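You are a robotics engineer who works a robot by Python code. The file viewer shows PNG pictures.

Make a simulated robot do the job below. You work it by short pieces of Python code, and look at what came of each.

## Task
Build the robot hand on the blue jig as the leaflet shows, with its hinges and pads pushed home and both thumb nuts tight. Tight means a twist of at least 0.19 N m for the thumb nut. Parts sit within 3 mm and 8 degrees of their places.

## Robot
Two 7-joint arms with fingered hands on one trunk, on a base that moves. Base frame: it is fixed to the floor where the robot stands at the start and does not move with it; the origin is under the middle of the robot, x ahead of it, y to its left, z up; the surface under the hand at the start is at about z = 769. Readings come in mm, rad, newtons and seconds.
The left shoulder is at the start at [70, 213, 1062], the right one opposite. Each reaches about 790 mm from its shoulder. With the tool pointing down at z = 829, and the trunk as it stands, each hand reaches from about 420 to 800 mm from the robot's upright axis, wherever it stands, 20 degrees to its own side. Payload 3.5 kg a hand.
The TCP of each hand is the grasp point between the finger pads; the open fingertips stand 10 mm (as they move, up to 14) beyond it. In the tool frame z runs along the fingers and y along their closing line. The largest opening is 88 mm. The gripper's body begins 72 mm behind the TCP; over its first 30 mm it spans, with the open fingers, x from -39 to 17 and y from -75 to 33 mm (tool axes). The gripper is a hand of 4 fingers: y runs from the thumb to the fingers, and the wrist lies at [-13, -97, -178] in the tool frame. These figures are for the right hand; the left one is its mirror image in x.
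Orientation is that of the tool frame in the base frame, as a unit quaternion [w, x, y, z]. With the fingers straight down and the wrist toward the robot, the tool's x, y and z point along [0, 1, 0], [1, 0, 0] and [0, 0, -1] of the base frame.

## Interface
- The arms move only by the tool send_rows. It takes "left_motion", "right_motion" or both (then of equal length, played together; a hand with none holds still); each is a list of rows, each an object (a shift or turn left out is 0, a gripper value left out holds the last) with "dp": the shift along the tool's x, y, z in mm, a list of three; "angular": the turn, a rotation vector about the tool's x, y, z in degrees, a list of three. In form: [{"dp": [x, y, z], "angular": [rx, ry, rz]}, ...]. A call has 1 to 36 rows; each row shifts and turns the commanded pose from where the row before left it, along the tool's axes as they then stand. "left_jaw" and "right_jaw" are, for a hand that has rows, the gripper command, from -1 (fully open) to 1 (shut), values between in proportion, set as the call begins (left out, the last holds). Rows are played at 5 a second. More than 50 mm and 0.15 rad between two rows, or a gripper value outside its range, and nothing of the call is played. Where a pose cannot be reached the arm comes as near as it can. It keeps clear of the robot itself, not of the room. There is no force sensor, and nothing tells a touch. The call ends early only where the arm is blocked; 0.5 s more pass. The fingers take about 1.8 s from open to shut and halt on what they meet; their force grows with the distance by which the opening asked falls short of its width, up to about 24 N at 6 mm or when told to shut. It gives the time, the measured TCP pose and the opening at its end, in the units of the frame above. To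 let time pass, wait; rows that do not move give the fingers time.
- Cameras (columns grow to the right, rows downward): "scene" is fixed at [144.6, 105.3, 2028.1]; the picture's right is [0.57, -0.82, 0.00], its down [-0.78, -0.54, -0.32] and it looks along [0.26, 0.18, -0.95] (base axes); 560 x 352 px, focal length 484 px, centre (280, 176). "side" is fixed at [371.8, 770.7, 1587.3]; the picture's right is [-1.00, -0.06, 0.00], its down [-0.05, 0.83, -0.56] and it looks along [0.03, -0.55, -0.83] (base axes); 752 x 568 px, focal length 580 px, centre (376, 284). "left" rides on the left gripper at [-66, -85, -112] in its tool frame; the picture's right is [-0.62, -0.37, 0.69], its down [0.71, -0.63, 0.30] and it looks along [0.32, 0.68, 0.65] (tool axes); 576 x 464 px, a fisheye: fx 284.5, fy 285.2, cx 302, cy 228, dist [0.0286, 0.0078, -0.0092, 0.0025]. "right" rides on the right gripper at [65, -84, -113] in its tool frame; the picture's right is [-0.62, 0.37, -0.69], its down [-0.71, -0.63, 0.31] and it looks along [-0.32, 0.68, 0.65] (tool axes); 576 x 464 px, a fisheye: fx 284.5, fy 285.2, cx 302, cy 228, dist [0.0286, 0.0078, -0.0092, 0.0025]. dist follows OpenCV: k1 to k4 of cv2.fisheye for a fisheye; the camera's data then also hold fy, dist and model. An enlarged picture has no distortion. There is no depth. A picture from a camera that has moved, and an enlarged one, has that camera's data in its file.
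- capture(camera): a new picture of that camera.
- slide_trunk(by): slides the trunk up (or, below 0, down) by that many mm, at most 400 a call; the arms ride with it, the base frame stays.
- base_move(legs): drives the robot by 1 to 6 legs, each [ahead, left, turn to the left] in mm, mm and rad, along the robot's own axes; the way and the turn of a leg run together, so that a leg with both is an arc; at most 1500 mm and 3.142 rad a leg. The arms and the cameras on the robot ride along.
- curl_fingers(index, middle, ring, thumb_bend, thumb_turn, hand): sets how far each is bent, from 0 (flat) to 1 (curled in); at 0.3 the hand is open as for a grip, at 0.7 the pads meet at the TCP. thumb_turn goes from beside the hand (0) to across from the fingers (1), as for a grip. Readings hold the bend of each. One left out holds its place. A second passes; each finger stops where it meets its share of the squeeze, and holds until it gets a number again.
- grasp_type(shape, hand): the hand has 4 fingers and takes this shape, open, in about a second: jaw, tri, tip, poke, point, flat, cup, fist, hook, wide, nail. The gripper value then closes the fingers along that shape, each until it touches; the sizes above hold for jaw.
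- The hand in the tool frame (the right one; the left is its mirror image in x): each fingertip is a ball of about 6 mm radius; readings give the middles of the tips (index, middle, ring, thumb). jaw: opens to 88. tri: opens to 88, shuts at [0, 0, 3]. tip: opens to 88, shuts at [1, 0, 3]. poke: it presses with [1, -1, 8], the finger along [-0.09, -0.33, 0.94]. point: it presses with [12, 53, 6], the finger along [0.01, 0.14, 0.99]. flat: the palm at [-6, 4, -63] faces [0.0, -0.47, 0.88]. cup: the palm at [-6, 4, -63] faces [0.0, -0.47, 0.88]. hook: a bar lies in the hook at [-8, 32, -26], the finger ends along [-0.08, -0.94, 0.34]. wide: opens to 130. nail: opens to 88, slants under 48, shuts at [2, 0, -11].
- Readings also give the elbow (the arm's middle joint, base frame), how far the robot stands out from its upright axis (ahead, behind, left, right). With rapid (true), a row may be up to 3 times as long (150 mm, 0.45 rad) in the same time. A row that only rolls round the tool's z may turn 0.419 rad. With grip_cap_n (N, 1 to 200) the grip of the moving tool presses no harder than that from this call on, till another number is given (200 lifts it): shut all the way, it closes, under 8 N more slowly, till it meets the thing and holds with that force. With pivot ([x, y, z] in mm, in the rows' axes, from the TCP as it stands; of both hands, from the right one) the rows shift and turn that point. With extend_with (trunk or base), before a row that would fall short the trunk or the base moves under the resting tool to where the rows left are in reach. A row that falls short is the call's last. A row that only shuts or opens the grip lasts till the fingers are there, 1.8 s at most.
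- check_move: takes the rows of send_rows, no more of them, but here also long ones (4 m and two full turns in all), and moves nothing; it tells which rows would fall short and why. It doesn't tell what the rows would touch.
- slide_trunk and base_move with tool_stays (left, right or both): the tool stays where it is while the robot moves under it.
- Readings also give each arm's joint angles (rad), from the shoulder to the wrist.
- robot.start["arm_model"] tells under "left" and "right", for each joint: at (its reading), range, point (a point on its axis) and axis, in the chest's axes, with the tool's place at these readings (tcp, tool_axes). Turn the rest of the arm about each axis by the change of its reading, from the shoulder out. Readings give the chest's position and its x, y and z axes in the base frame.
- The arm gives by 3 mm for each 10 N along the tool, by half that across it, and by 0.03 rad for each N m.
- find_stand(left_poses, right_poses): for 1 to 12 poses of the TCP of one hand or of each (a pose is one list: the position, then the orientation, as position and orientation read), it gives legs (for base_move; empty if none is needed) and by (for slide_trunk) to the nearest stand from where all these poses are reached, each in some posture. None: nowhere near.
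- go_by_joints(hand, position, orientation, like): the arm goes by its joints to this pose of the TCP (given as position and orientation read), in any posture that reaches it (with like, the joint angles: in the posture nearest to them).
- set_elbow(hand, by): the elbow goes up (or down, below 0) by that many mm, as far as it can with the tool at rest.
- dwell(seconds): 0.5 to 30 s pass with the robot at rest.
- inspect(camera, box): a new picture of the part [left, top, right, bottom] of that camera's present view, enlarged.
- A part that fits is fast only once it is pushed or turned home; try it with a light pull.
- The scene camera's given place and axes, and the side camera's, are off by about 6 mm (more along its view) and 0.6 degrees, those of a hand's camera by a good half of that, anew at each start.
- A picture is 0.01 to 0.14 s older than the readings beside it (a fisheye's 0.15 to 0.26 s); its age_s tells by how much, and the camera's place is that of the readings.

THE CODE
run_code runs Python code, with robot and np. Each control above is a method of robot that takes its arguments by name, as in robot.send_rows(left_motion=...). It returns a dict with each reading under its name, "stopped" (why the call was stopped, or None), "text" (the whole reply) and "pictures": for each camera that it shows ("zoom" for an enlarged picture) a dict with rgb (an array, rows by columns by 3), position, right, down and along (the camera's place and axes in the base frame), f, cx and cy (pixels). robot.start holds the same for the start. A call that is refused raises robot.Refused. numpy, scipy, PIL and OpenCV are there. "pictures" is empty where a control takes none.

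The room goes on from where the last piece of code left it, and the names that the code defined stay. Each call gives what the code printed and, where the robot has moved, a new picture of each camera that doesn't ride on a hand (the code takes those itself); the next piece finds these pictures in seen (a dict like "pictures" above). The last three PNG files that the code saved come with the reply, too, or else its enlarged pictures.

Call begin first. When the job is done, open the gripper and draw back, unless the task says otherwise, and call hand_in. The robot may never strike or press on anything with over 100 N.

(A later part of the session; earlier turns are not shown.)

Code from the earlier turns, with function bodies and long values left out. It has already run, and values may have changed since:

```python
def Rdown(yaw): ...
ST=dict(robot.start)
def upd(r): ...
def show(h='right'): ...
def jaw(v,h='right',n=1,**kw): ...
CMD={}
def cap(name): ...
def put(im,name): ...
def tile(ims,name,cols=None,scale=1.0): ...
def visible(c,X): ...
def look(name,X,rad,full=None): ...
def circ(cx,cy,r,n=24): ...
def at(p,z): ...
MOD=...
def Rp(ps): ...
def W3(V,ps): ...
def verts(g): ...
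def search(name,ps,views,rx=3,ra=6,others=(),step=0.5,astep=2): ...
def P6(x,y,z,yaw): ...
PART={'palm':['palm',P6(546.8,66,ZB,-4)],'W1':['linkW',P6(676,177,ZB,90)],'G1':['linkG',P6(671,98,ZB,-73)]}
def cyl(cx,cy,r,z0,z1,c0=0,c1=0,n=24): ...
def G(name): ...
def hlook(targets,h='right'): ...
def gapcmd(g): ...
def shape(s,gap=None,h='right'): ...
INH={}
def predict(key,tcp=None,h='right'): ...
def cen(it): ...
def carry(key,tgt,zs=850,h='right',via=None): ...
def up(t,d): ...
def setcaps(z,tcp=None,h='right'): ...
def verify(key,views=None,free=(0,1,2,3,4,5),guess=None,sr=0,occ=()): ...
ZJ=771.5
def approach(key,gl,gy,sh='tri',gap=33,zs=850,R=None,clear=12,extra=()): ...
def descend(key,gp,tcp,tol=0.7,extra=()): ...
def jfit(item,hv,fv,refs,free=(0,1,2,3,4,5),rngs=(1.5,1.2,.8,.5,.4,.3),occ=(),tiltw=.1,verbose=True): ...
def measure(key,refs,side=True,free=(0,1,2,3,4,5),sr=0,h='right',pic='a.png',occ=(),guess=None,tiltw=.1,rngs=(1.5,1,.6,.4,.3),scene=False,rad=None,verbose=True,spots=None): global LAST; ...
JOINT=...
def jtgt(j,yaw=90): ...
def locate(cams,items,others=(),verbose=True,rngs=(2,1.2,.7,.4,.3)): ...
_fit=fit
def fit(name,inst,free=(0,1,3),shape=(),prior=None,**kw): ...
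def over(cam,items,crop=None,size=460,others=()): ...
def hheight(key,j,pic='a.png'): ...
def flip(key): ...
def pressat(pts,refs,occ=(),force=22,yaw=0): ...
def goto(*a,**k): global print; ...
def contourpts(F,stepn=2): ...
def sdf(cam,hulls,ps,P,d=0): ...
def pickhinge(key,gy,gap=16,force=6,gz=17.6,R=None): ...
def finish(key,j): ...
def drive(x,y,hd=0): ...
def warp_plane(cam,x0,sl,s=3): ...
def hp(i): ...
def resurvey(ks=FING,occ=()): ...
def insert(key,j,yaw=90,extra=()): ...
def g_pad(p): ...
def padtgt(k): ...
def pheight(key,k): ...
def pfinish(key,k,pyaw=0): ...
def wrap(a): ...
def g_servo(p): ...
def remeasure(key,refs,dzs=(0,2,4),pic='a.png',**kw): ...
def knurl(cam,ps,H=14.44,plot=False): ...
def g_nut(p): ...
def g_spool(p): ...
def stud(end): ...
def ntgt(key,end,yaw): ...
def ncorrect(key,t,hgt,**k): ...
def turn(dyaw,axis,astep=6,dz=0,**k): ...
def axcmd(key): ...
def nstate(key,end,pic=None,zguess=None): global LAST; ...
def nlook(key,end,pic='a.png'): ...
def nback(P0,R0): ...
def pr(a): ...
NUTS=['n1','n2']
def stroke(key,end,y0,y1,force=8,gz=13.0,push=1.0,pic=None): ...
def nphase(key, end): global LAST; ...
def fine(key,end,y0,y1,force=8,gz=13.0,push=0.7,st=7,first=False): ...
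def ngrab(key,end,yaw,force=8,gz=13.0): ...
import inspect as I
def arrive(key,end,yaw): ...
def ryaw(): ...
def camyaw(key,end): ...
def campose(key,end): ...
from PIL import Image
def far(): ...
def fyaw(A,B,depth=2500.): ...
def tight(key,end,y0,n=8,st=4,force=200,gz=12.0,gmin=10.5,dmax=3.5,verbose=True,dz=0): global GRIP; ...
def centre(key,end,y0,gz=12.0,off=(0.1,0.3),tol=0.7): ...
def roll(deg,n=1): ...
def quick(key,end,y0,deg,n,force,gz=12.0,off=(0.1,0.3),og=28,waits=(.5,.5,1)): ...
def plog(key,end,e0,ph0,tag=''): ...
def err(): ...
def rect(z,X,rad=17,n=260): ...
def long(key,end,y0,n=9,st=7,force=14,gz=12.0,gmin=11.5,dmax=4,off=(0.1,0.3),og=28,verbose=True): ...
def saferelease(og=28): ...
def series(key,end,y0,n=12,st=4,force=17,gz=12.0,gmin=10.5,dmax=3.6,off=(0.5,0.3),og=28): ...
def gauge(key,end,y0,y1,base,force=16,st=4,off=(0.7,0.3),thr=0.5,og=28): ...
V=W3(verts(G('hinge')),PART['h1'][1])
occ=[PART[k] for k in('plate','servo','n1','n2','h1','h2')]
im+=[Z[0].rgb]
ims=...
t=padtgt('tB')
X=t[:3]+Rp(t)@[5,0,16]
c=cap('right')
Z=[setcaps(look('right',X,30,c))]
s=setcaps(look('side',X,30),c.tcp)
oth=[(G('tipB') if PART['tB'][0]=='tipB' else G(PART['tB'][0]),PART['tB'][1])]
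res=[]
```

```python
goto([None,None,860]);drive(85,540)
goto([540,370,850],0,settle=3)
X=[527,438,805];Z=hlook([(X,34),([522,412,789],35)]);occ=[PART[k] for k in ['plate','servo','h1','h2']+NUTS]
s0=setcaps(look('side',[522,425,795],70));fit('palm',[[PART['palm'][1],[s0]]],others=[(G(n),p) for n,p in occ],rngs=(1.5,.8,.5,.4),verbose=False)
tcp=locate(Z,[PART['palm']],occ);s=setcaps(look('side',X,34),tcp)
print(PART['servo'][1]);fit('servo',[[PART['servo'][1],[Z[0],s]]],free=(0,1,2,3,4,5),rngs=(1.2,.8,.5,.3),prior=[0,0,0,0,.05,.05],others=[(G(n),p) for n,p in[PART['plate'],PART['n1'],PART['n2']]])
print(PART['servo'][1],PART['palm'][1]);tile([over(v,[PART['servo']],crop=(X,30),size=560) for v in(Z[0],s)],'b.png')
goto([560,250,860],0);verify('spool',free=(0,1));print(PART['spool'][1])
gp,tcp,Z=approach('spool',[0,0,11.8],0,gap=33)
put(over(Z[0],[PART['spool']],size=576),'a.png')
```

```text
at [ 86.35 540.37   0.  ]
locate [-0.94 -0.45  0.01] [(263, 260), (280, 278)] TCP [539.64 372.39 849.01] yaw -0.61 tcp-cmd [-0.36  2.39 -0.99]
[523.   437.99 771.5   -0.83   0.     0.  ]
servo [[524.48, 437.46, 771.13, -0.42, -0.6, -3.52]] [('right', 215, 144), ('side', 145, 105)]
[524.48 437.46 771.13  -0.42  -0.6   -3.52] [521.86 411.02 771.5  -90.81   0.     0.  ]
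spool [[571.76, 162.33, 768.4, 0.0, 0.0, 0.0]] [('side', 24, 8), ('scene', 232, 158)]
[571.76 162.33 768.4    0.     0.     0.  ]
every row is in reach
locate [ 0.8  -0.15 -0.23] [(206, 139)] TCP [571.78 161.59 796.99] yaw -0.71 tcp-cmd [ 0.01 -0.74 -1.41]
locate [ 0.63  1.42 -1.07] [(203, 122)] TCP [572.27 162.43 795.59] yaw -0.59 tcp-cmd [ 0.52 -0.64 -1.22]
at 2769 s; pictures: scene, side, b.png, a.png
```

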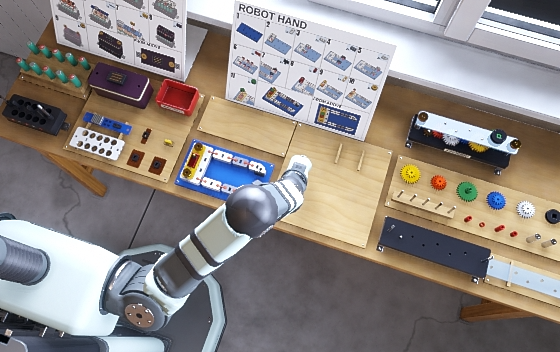

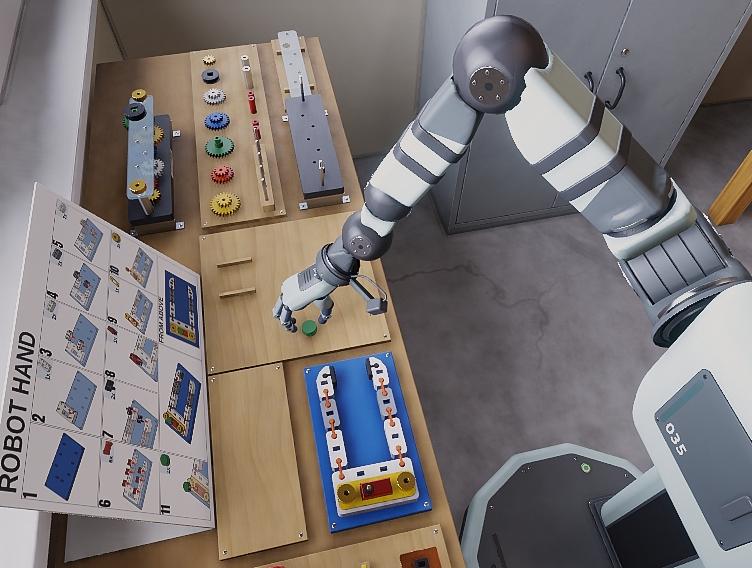

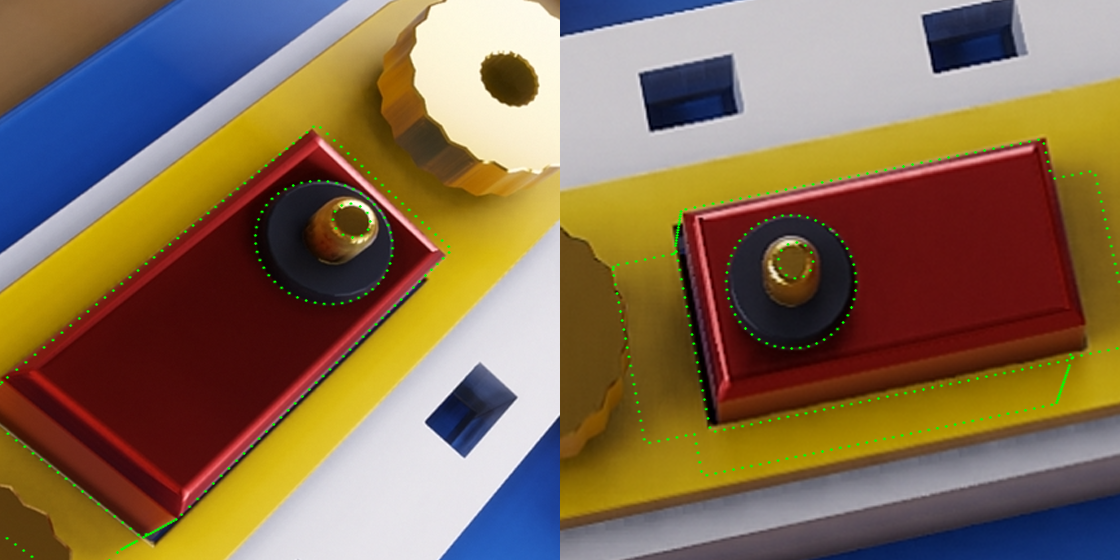

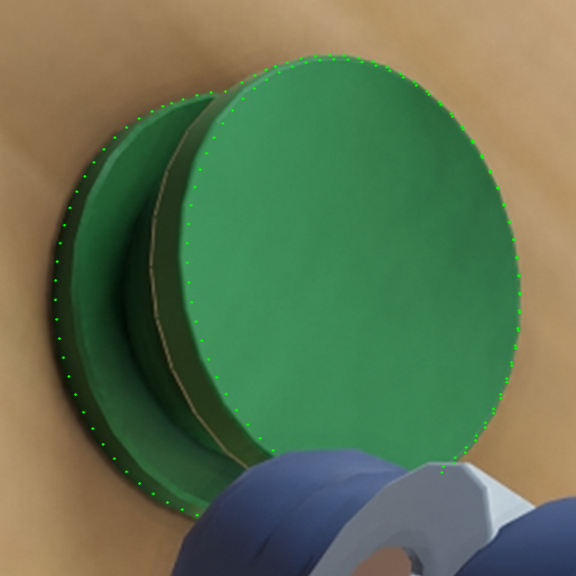

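```python
X,r=cen(PART['spool']);s=setcaps(look('side',X,20),tcp)
tile([over(s,[PART['spool']],crop=(X,18),size=560)],'a.png')
```

```text
at 2769 s; pictures: a.png
```

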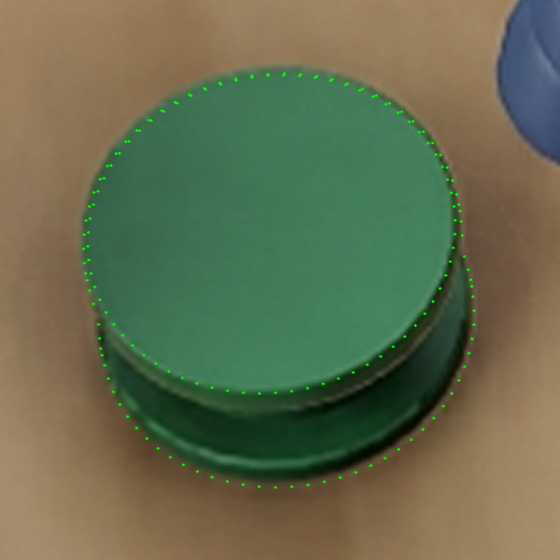

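```python
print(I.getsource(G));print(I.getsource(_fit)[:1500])
def g_spool2(p):
    R=p['R'];return {'loops':[at(circ(0,0,R,36),p['H'])],'hulls':[cyl(0,0,R,p['H']-p['t1'],p['H'],0,0,36),cyl(0,0,R,0,p['t0'],p['c'],0,36)],'solids':[(circ(0,0,R-.3),[],p['H']-p['t1'],p['H']-.3)]}
MOD['spool']=[g_spool2,{'R':12.0,'c':0.4,'H':12.0,'t1':2.0,'t0':2.0}]
ps=PART['spool'][1];fit('spool',[[ps,[s]]],free=(0,1),rngs=(1,.6,.4));print(ps)
for it in range(2):
    Z=hlook([(X,r+4)]);tcp=locate(Z,[PART['spool']],rngs=(2,1.2,.7,.4,.3))
    ph=ps.copy();fit('spool',[[ph,Z]],free=(0,1,2),shape=('H','t1'),rngs=(.8,.5,.3));print(MOD['spool'][1],ph)
tile([over(Z[0],[('spool',ph)],crop=(X,18),size=560),over(s,[PART['spool']],crop=(X,18),size=560)],'a.png')
```

```text
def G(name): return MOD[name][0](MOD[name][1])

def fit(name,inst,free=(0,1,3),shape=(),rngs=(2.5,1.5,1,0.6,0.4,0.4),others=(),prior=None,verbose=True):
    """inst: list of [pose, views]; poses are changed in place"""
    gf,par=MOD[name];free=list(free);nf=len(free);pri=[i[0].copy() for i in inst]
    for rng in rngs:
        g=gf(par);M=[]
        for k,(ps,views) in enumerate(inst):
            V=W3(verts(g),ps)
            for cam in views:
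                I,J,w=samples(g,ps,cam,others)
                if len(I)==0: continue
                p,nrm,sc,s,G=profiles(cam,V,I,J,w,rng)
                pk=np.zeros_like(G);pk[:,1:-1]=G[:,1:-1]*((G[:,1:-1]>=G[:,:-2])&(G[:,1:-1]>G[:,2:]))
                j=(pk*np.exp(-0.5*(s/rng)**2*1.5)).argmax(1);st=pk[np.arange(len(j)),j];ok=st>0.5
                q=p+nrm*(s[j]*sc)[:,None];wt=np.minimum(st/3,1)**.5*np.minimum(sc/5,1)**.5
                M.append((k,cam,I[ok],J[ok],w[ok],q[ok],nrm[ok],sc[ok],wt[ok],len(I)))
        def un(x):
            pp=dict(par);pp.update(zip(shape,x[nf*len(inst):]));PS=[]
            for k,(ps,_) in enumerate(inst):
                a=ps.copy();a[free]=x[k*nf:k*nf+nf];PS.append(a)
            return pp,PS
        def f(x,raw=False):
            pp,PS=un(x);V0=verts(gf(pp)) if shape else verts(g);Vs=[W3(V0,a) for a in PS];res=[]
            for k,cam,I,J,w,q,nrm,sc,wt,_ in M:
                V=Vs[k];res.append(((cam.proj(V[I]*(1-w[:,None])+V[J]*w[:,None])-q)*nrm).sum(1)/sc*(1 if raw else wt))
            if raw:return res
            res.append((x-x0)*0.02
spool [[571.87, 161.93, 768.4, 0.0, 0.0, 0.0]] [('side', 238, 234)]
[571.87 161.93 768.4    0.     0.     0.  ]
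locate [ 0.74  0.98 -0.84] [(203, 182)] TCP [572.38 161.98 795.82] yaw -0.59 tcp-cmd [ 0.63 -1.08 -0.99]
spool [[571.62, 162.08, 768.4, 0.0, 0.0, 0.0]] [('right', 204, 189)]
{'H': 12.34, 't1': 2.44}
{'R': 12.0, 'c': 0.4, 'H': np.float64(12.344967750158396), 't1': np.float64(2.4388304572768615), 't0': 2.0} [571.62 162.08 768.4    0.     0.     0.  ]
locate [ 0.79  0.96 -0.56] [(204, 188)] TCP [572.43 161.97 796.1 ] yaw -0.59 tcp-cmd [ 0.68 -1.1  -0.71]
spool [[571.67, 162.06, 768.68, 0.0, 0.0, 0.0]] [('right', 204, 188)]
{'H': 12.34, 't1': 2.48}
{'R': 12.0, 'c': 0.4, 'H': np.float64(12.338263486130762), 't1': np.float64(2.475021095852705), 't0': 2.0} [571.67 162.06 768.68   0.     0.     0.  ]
at 2769 s; pictures: a.png
```

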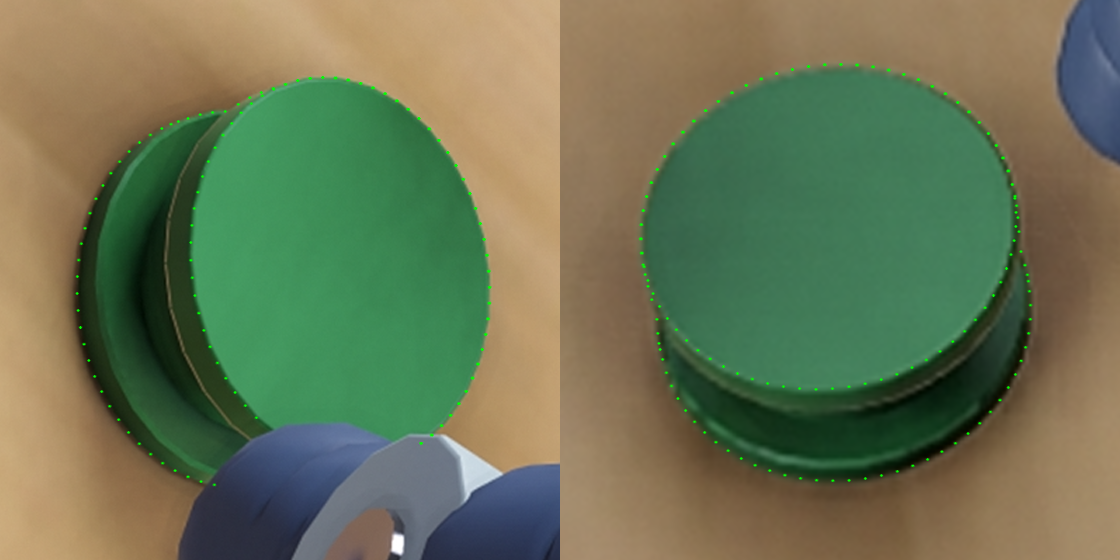

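```python
key='spool';gp=PART[key][1][:3]+[0,0,12.2]-Rdown(0)@[0.1,0.3,0]
tcp,Z=descend(key,gp,tcp,tol=0.7)
ps=PART[key][1];INH[key]=(tcp[1].T@(ps[:3]-tcp[0]),tcp[1].T@Rp(ps))
jaw(1,grip_cap_n=6);upd(robot.dwell(seconds=.7));show();print(np.round(ST['right_fingertips'],1))
goto(dP=[0,0,24],step=6,settle=3)
measure(key,[],free=(0,1,2,4,5),rngs=(2.5,1.5,1,.6,.4,.3),tiltw=.03)
```

```text
locate [-0.85 -0.59  0.07] [(227, 206)] TCP [571.02 162.42 780.27] yaw -0.48 tcp-cmd [ 0.13 -0.5  -1.04]
locate [ 0.03 -0.35 -0.02] [(235, 221)] TCP [571.71 162.04 780.87] yaw -0.51 tcp-cmd [ 0.28 -0.29 -0.77]
T [573.15 162.43 780.3 ] yaw -0.60 tilt [-0.07 -1.05] gap 17.4 t 2773.6
[[  7.3  12.8   3.3]
 [ -6.5  14.5   3.3]
 [-20.3  -6.  -53.8]
 [  0.4 -14.6   2. ]]
spool [572.81 159.79 791.95  -0.13  -5.33  -7.77] cam [-2.83  0.6  -0.81] [0.02 0.03 0.  ] ri89/105 si96/143
   in hand [-1.72  3.98 12.49] tcp-cmd [-2.84 -0.77 -1.28] gap 17.4
at 2775 s; pictures: scene, side, a.png
```

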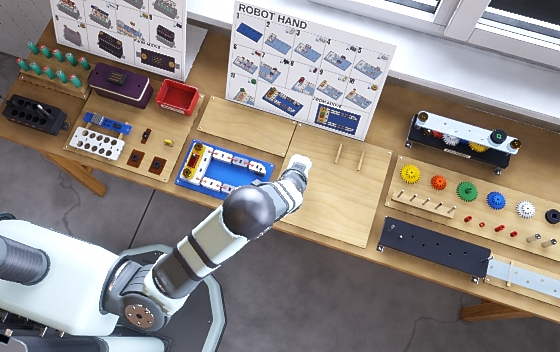

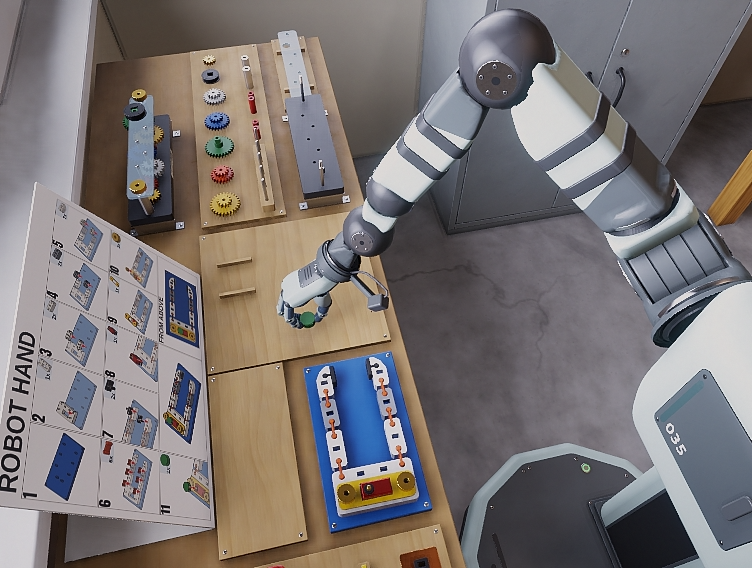

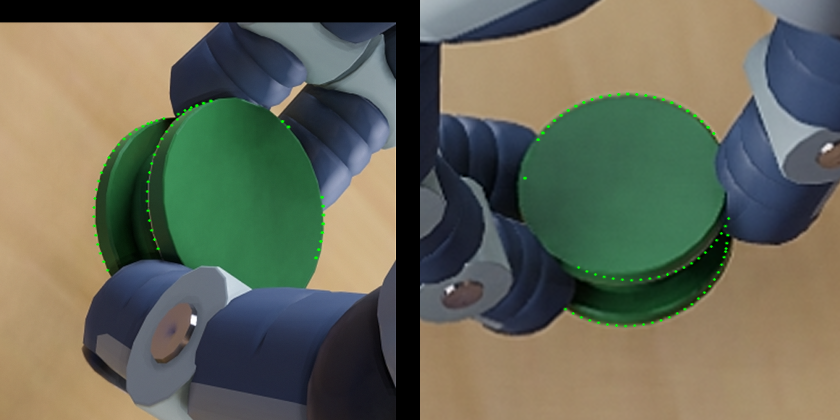

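```python
def g_spool3(p):
    R=p['R'];return {'loops':[at(circ(0,0,R,36),p['H']),at(circ(0,0,R,36),p['H']-p['t1'])],'hulls':[cyl(0,0,R,p['H']-p['t1'],p['H'],0,0,36),cyl(0,0,R,0,p['t0'],p['c'],0,36)],'solids':[(circ(0,0,R-.1,36),[],p['H']-p['t1']+.1,p['H']-.1)]}
MOD['spool'][0]=g_spool3;MOD['spool'][1].update(t1=2.2,H=12.3)
def sfit(refs=(),occ=(),pic='a.png',spots=(),starts=None,side=True):
    nm,ps=PART['spool'];c=cap('right');p0=predict('spool',c.tcp);X=p0[:3]+[0,0,6]
    Z=[setcaps(look('right',X,19,c))]+[setcaps(look('right',x,26,c)) for x in spots if visible(c,x)];s=look('side',X,20)
    if refs: locate(Z,list(refs),[('spool',p0)]+list(occ),verbose=False);p0=predict('spool',Z[0].tcp)
    setcaps(s,Z[0].tcp);res=[]
    for st in (starts or [(0,0,0,0,0)]):
        a=p0.copy();a[[0,1,2,4,5]]+=st;q=fit('spool',[[a,Z[:1]]],free=(0,1,2,4,5),rngs=(1,.6,.4,.3),prior=[.1,.1,.1,0,.03,.03],verbose=False);res.append((q[0][2],a,q))
    res.sort(key=lambda r:-r[0]);ps[:]=res[0][1]
    if starts: [print(r) for r in res[:3]]
    if side:
        b=ps.copy();search('spool',b,[s],2,0,step=.25);print('side shift',b[:3]-ps[:3]);dd=b[:3]-ps[:3]
        if not refs:
            ps[:3]+=dd
            for z in Z: z.C=z.C+dd;z.tcp=(z.tcp[0]+dd,z.tcp[1]);z.caps=[(a+dd,b_+dd,r) for a,b_,r in z.caps]
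        jfit(PART['spool'],Z,[s],list(refs),(0,1,2,4,5),rngs=(.7,.5,.4,.3),occ=occ,tiltw=.03)
    P,R=Z[0].tcp;INH['spool']=(R.T@(ps[:3]-P),R.T@Rp(ps));print('in hand',INH['spool'][0],'tcp-cmd',P-CMD['right'][0])
    global LAST;LAST=(Z,[s])
    if pic: tile([over(v,[PART['spool']]+[(a,b,(255,0,255)) for a,b in refs],crop=(ps[:3]+[0,0,4],21),size=520) for v in(Z[0],s)],pic)
    return ps
INH['spool']=(np.array([0.1,0.3,12.3]),Rdown(0).T@Rp(P6(0,0,0,0)))
sfit(starts=[(dx,dy,dz,0,0) for dx in(-1,0,1) for dy in(-1,0,1) for dz in(-1,0.5,2)])
```

```text
(168, array([573.08, 160.83, 795.14,  -0.64,  -0.8 ,  -1.03]), [('right', 169, 168)])
(168, array([573.12, 160.81, 795.1 ,  -0.64,  -0.82,  -1.05]), [('right', 169, 168)])
(168, array([573.16, 160.79, 795.05,  -0.64,  -0.81,  -1.04]), [('right', 169, 168)])
side shift [-0.75  1.5   0.  ]
spool [572.06 161.63 794.08  -0.64  -0.77  -0.98] cam [-0.32 -0.68 -1.  ] [ 0.04  0.03 -0.  ] ri161/169 si137/176
in hand [-0.16  1.51 10.14] tcp-cmd [-1.1  -0.53 -1.45]
at 2775 s; pictures: a.png
```

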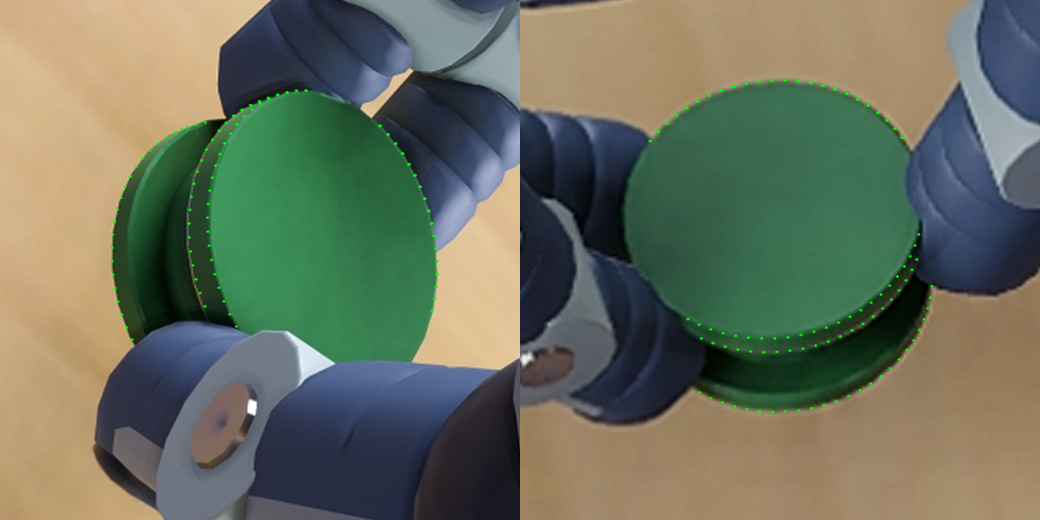

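```python
goto([None,None,860],step=15);goto([540,385,850],0,settle=3)
X=[527,438,805];Z=hlook([(X,34),([522,412,789],35)]);occ=[PART[k] for k in ['plate','servo','h1','h2']+NUTS]
PART['servo'][1][:]=[522.3,438,771.5,-0.8,0,0]
tcp=locate(Z,[PART['palm']],occ);s=setcaps(look('side',X,34),tcp);oth=[(G(n),p) for n,p in[PART['plate'],PART['n1'],PART['n2']]];res=[]
for dx in(-1,0,1):
  for dy in(-.5,.5):
    a=PART['servo'][1].copy();a[:2]+=dx,dy;q=fit('servo',[[a,[Z[0],s]]],free=(0,1,2,3),rngs=(.8,.5,.3),others=oth,verbose=False);res.append((sum(x[2] for x in q),a,q))
res.sort(key=lambda r:-r[0]);[print(r) for r in res[:3]];PART['servo'][1][:]=res[0][1]
SH=W3(np.array([[MOD['servo'][1]['sx'],0,MOD['servo'][1]['bh']]]),PART['servo'][1])[0];print('shaft foot',SH)
z2=look('right',SH+[0,0,4],12);z2.C=Z[0].C.copy();s2=look('side',SH+[0,0,4],12)
tile([over(v,[PART['servo']],crop=(X,28),size=450,others=oth) for v in(Z[0],s)]+[over(v,[PART['servo']],crop=(SH+[0,0,4],11),size=450) for v in(z2,s2)],'a.png')
```

```text
locate [-0.25  0.34 -0.84] [(303, 268), (310, 283)] TCP [539.98 386.6  848.56] yaw -0.48 tcp-cmd [-0.02  1.6  -1.44]
(294, array([522.16, 437.42, 769.24,  -0.83,   0.  ,   0.  ]), [('right', 249, 148), ('side', 161, 146)])
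(294, array([522.2 , 437.82, 770.74,  -0.67,   0.  ,   0.  ]), [('right', 221, 153), ('side', 161, 141)])
(290, array([522.21, 437.83, 770.74,  -0.65,   0.  ,   0.  ]), [('right', 220, 152), ('side', 161, 138)])
shaft foot [532.18 437.27 805.38]
at 2780 s; pictures: scene, side, a.png
```

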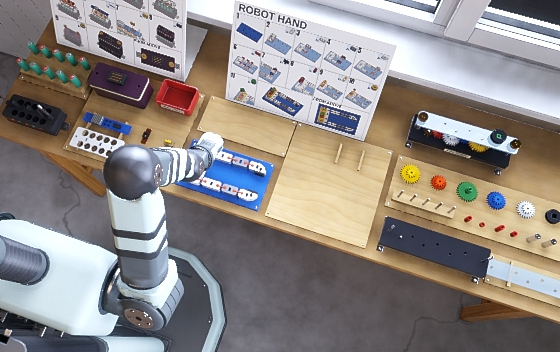

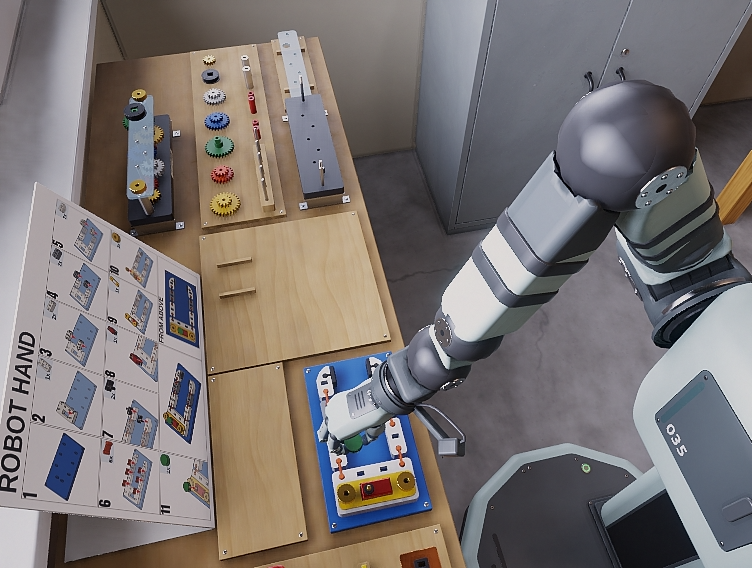

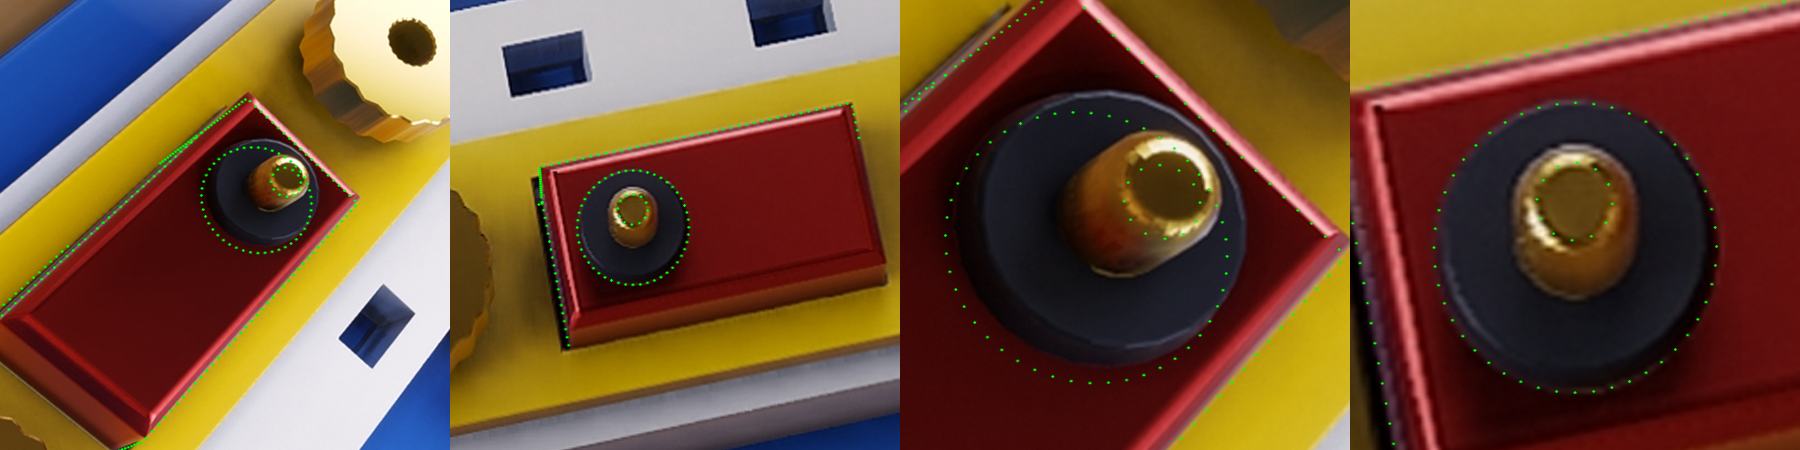

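```python
def g_shaft(p):
    return {'loops':[at(circ(0,0,p['br'],32),0),at(circ(0,0,p['st'],16),p['sh'])],'hulls':[cyl(0,0,p['sr'],0,p['sh'],0,p['sr']-p['st'],20),cyl(0,0,p['br'],-p['hb'],0,0,0,32)],'solids':[(circ(0,0,p['sr']-.05),[],0.1,p['sh']-.8),(circ(0,0,p['br']-.1),[],-p['hb'],-.1)],'ds':0.4}
MOD['shaft']=[g_shaft,dict(br=7.0,hb=1.6,sr=2.8,st=1.9,sh=8.0)]
res=[];setcaps(z2);setcaps(s2,tcp)
for z in(806.6,807.2,807.8):
    a=P6(532.2,437.7,z,0);q=fit('shaft',[[a,[z2,s2]]],free=(0,1,2),rngs=(.8,.5,.3,.2),verbose=False);res.append((sum(x[2] for x in q),a,q))
res.sort(key=lambda r:-r[0]);[print(r) for r in res];a=res[0][1]
fit('shaft',[[a,[z2,s2]]],free=(0,1,2),shape=('br','hb','sr','st','sh'),rngs=(.5,.4,.3,.2));print(a,MOD['shaft'][1])
PART['shaft']=['shaft',a]
tile([over(v,[PART['shaft']],crop=(a[:3]+[0,0,4],11),size=560) for v in(z2,s2)],'a.png')
```

```text
(326, array([532.26, 437.77, 807.56,   0.  ,   0.  ,   0.  ]), [('right', 232, 175), ('side', 232, 151)])
(321, array([532.25, 437.77, 807.56,   0.  ,   0.  ,   0.  ]), [('right', 232, 172), ('side', 232, 149)])
(318, array([532.25, 437.77, 807.55,   0.  ,   0.  ,   0.  ]), [('right', 232, 172), ('side', 232, 146)])
shaft [[532.24, 437.75, 807.78, 0.0, 0.0, 0.0]] [('right', 226, 185), ('side', 226, 202)]
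{'br': 6.93, 'hb': 0.51, 'sr': 2.8, 'st': 1.82, 'sh': 7.21}
[532.24 437.75 807.78   0.     0.     0.  ] {'br': np.float64(6.927881335435358), 'hb': np.float64(0.5107875343658008), 'sr': np.float64(2.8), 'st': np.float64(1.816354377061578), 'sh': np.float64(7.2134505353914955)}
at 2780 s; pictures: a.png
```

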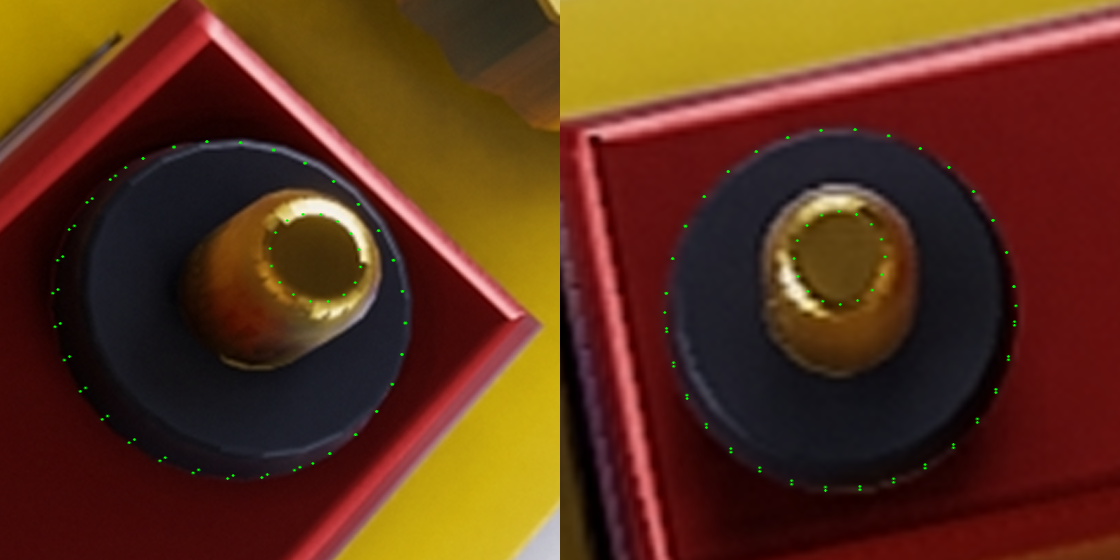

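```python
def g_shaft2(p):
    return {'loops':[at(circ(0,0,p['bt'],32),0),at(circ(0,0,p['st'],16),p['sh']),at(circ(0,0,p['br'],32),-p['hb']),at(circ(0,0,p['sr'],20),0)],'hulls':[],'solids':[(circ(0,0,p['sr']-.15),[],0.1,p['sh']-1),(circ(0,0,p['bt']-.1),[],-p['hb']+.1,-.1)],'ds':0.4}
MOD['shaft']=[g_shaft2,dict(br=7.0,bt=6.5,hb=1.6,sr=3.0,st=1.82,sh=6.5)];res=[]
for z in(808,808.5,809):
    a=P6(532.24,437.75,z,0);MOD['shaft'][1].update(br=7.0,bt=6.5,hb=z-807.3,sr=3.0,st=1.82,sh=815-z);q=fit('shaft',[[a,[z2,s2]]],free=(0,1,2),shape=('bt','br','hb','sr','sh'),rngs=(.4,.3,.2),verbose=False);res.append((sum(x[2] for x in q),a,q,dict(MOD['shaft'][1])))
res.sort(key=lambda r:-r[0]);[print(r[:3],{k:round(float(v),2) for k,v in r[3].items()}) for r in res];PART['shaft'][1]=res[0][1];MOD['shaft'][1].update(res[0][3])
tile([over(v,[PART['shaft']],crop=(PART['shaft'][1][:3]+[0,0,3],11),size=500) for v in(z2,s2)],'b.png')
TS=P6(532.24,437.76,815.0,PART['spool'][1][3])   # spool's bottom level with the shaft's top
PART['servo'][1][:]=[522.22,437.9,770.7,-0.8,0,0]
SOCC=[PART[k] for k in ['plate','servo','h1','h2']+NUTS];SSP=[np.array([535.,412,789]),np.array([490.,412,789])]
carry('spool',up(TS,8),zs=850)
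sfit([PART['palm']],SOCC,spots=SSP)
```

```text
(380, array([532.23, 437.69, 809.43,   0.  ,   0.  ,   0.  ]), [('right', 217, 191), ('side', 248, 189)]) {'br': 6.95, 'bt': 6.45, 'hb': 2.04, 'sr': 2.99, 'st': 1.82, 'sh': 5.54}
(361, array([532.23, 437.71, 809.33,   0.  ,   0.  ,   0.  ]), [('right', 217, 186), ('side', 248, 175)]) {'br': 6.95, 'bt': 6.5, 'hb': 1.91, 'sr': 2.98, 'st': 1.82, 'sh': 5.63}
(345, array([532.24, 437.72, 809.12,   0.  ,   0.  ,   0.  ]), [('right', 220, 168), ('side', 248, 177)]) {'br': 6.95, 'bt': 6.58, 'hb': 1.66, 'sr': 2.95, 'st': 1.82, 'sh': 5.85}
side shift [0.25 0.   0.  ]
spool [534.2  439.46 821.78  -1.02  -0.79  -0.84] cam [ 0.18 -0.14 -0.18] [0.08 0.1  0.02] ri157/171 ri*13/13 si90/120
in hand [-0.06  1.55  9.43] tcp-cmd [ 1.72  1.65 -1.97]
at 2782 s; pictures: scene, side, b.png, a.png
```

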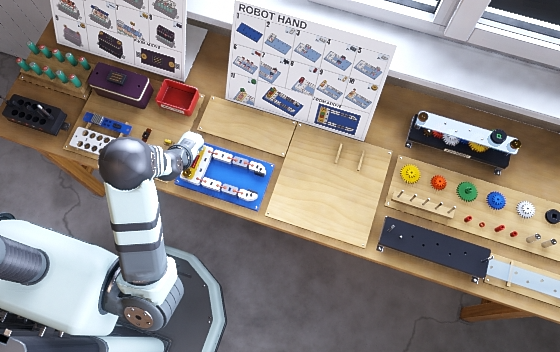

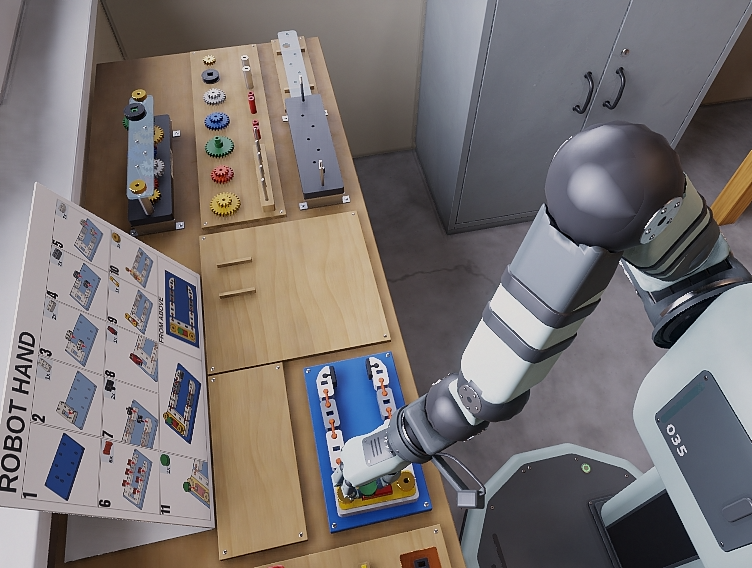

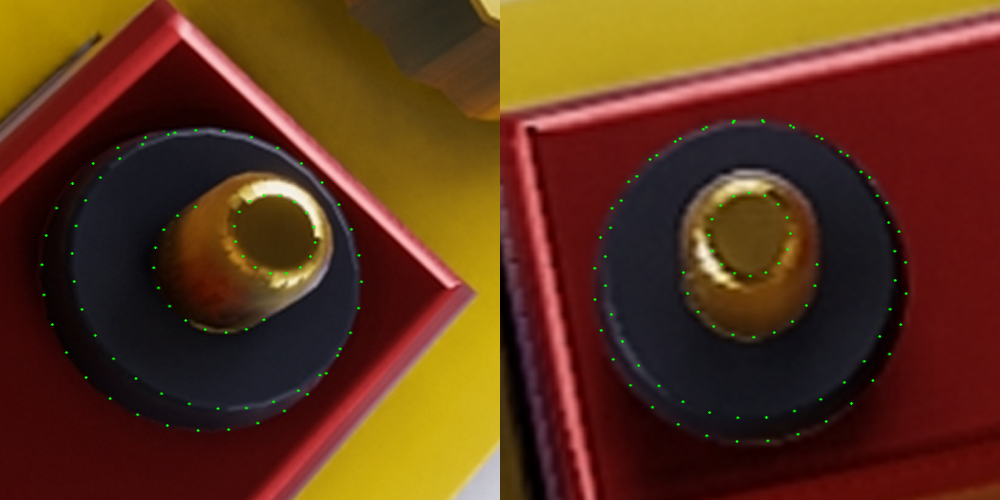

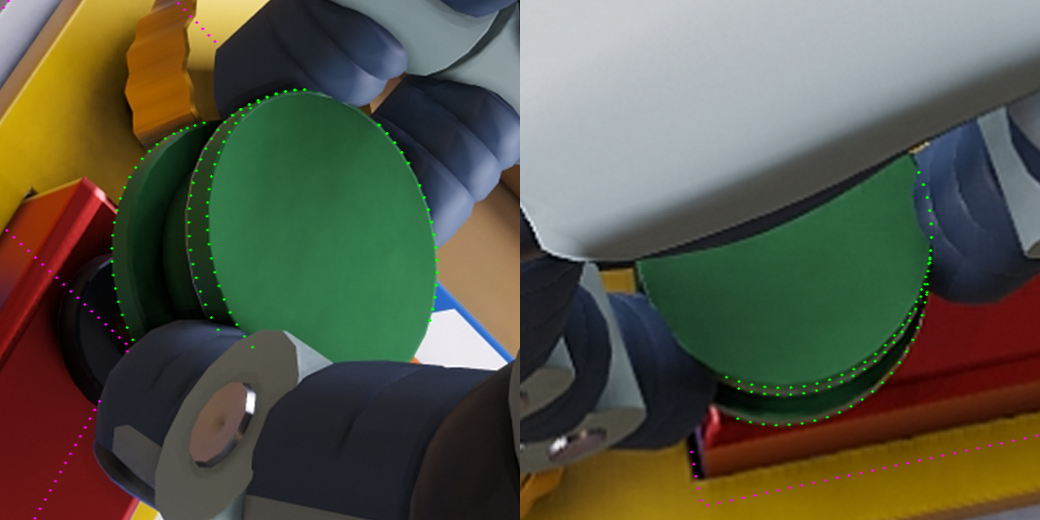

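```python
SREF=[PART['palm'],PART['plate'],PART['n2']];SOCC=[PART[k] for k in ['servo','h1','h2','n1']];SSP=[np.array([490.,412,789]),np.array([483.,440,800]),np.array([520.,455,792])]
sfit(SREF,SOCC,spots=SSP,pic=None);print(len(LAST[0]))
ncorrect('spool',TS,2.5);sfit(SREF,SOCC,spots=SSP,pic=None);print(PART['spool'][1]-TS)
for i in range(4):
    d=PART['spool'][1]-TS
    if np.hypot(*d[:2])<0.35 and d[2]<2.4: break
    ncorrect('spool',TS,1.5,tilt=abs(d[4:]).max()>.7);sfit(SREF,SOCC,spots=SSP,pic=None);print(PART['spool'][1]-TS)
Z,fv=LAST;tile([over(v,[PART['spool']]+[(a,b,(255,0,255)) for a,b in SREF],size=420) for v in Z+fv],'a.png')
```

```text
side shift [-0.25  0.    0.  ]
spool [534.19 439.56 822.04  -1.04  -0.49  -0.55] cam [ 0.08 -0.03  0.4 ] [ 0.33  0.15 -0.08] ri158/174 ri*64/65 ri*403/534 ri*232/251 si96/126
in hand [0.09 1.33 9.23] tcp-cmd [ 1.94  1.56 -1.9 ]
3
side shift [-0.25  0.25  0.  ]
spool [532.26 437.45 818.13  -0.93   0.01   0.5 ] cam [0.08 0.06 0.5 ] [ 0.14  0.14 -0.21] ri155/174 ri*61/62 ri*406/532 ri*238/254 si83/136
in hand [0.28 1.11 8.95] tcp-cmd [ 2.25  1.06 -1.54]
[ 0.02 -0.31  3.13 -0.29  0.01  0.5 ]
side shift [0. 0. 0.]
spool [532.41 437.67 815.66  -0.82  -0.05   0.35] cam [ 0.12 -0.01  0.3 ] [ 0.31  0.23 -0.04] ri154/174 ri*70/72 ri*412/532 ri*253/258 si80/126
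in hand [0.01 1.4  9.31] tcp-cmd [ 2.14  1.23 -2.02]
[ 0.17 -0.09  0.66 -0.19 -0.05  0.35]
at 2784 s; pictures: scene, side, a.png
```

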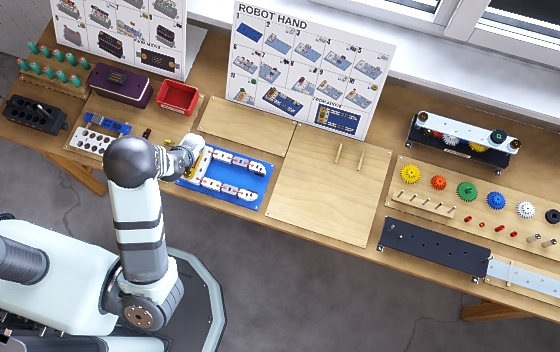

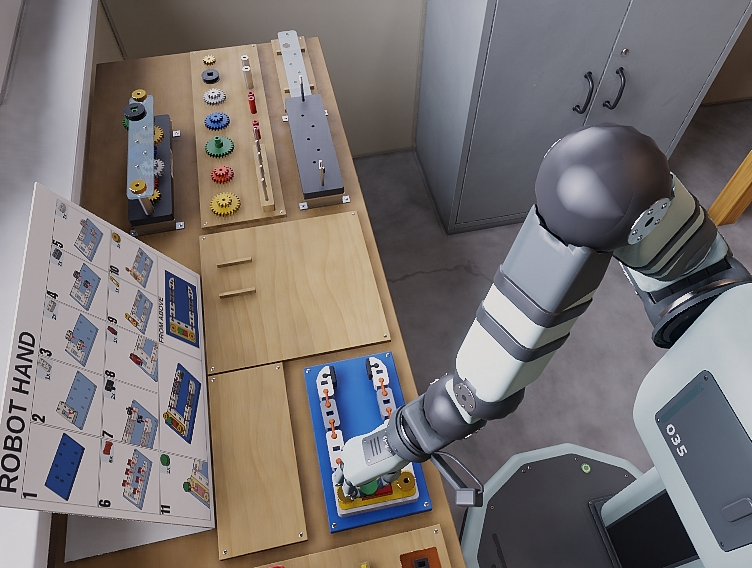

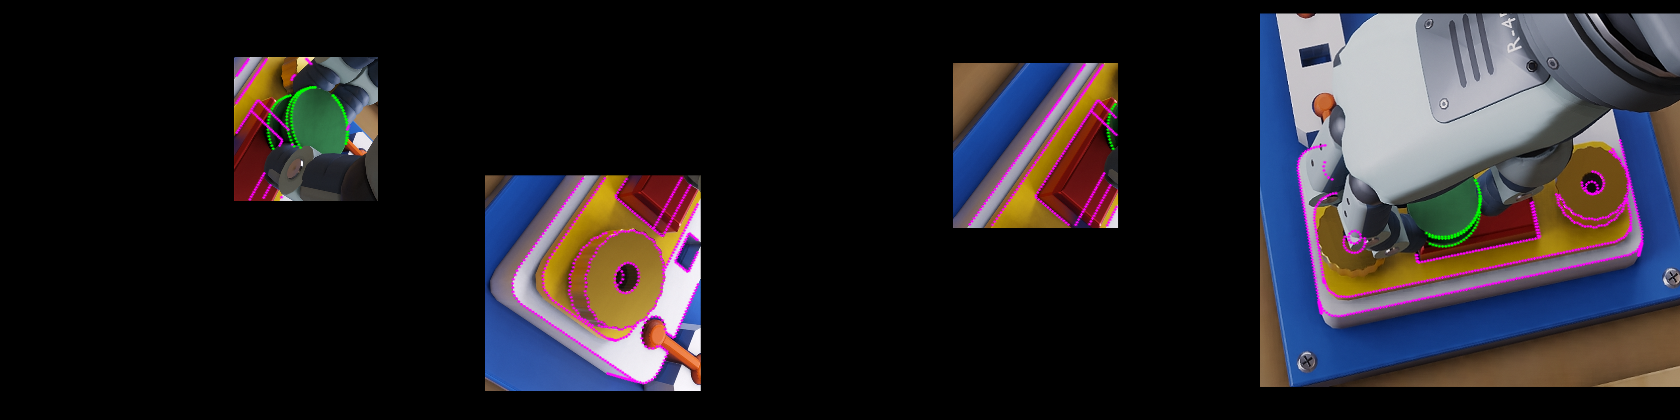

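```python
for h in(-1.5,-3.2):
    ncorrect('spool',TS,h,tilt=False,step=1);sfit(SREF,SOCC,spots=SSP);print('=>',PART['spool'][1]-TS)
```

```text
side shift [0. 0. 0.]
spool [532.5  437.65 814.26  -0.66  -0.19   0.47] cam [ 0.15 -0.01  0.16] [ 0.1   0.22 -0.16] ri159/174 ri*78/79 ri*418/541 ri*237/254 si83/124
in hand [0.06 1.34 9.29] tcp-cmd [ 2.45  1.11 -1.27]
=> [ 0.26 -0.11 -0.74 -0.02 -0.19  0.47]
side shift [-0.25  0.    0.  ]
spool [532.16 437.51 812.33  -0.47  -0.31   0.28] cam [0.13 0.   0.26] [ 0.12  0.18 -0.23] ri154/166 ri*85/86 ri*420/540 ri*256/260 si84/102
in hand [0.08 1.49 9.23] tcp-cmd [ 2.23  0.83 -0.81]
=> [-0.08 -0.25 -2.67  0.17 -0.31  0.28]
at 2787 s; pictures: scene, side, a.png
```

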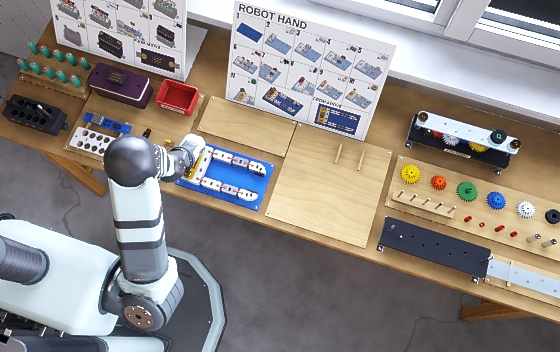

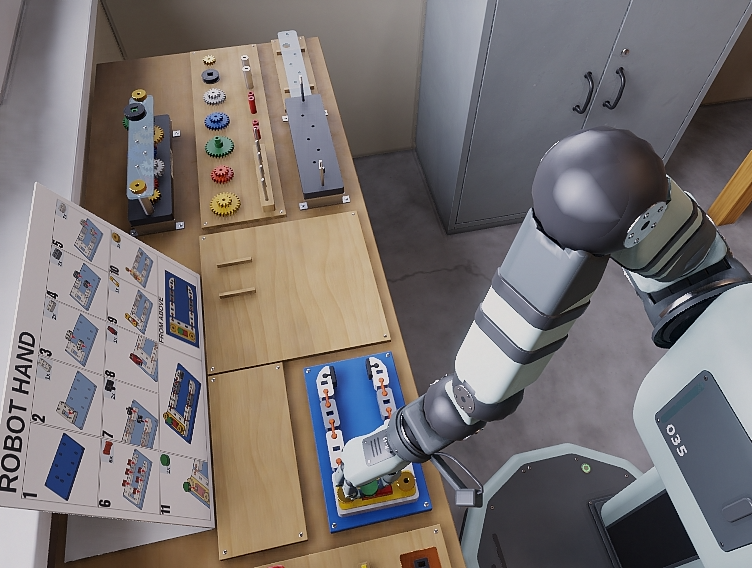

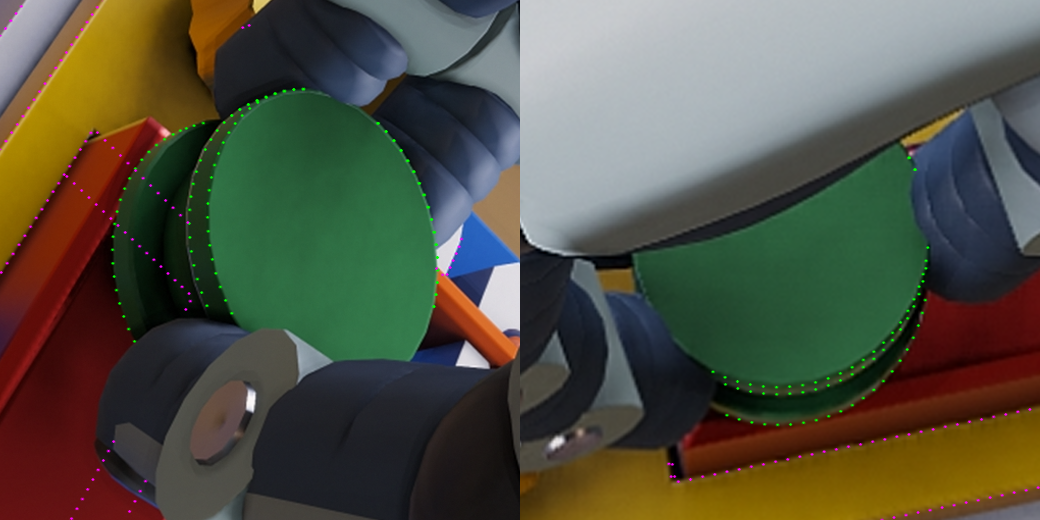

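```python
goto(dP=[0,0,-1.3],settle=3);sfit(SREF,SOCC,spots=SSP,pic=None);print('=>',PART['spool'][1]-TS)
jaw(gapcmd(29));upd(robot.dwell(seconds=.7));print(*[np.round(x,2) for x in err()],np.round(ST['right_fingertips'],1))
goto(dP=[0,0,24],step=6);goto([None,None,856]);goto([535,385,856],0,settle=3)
def srest(pic='a.png'):
    X=TS[:3];Z=hlook([(X,22),([522,412,789],35),([483,440,800],28)]);tcp=locate(Z,SREF,SOCC+[PART['spool']],verbose=False);s=setcaps(look('side',X,22),tcp);res=[]
    for z in np.arange(807,814,1.):
        a=P6(*TS[:2],z,0);q=fit('spool',[[a,[Z[0],s]]],free=(0,1,2,4,5),rngs=(1,.6,.4,.3),prior=[0,0,0,0,.02,.02],verbose=False);res.append((sum(x[2] for x in q),a,q))
    res.sort(key=lambda r:-r[0]);PART['spool'][1][:]=res[0][1];print('spool',res[0][1],res[0][2],'over boss %.2f'%(res[0][1][2]-809.43),'off axis',res[0][1][:2]-TS[:2])
    tile([over(v,[PART['spool']],crop=(X,22),size=520) for v in(Z[0],s)],pic)
srest()
```

```text
side shift [-0.25  0.    0.  ]
spool [532.31 437.79 811.03  -0.29   1.84   1.05] cam [0.   0.1  0.72] [ 0.36  0.11 -0.16] ri163/179 ri*93/95 ri*410/535 ri*249/253 si87/136
in hand [-0.16  1.67  9.41] tcp-cmd [ 2.19  1.31 -0.63]
=> [ 0.07  0.03 -3.97  0.35  1.84  1.05]
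[-0.88  1.84  1.23] [-0.96 -0.16  0.37] [[  7.2  19.9   3.2]
 [ -6.8  20.9   3.7]
 [-20.6  -6.6 -46.7]
 [  0.7 -21.3   1.9]]
spool [532.3  437.57 809.09   0.     0.01   0.06] [('right', 292, 263), ('side', 292, 256)] over boss -0.34 off axis [ 0.06 -0.19]
at 2793 s; pictures: scene, side, a.png
```

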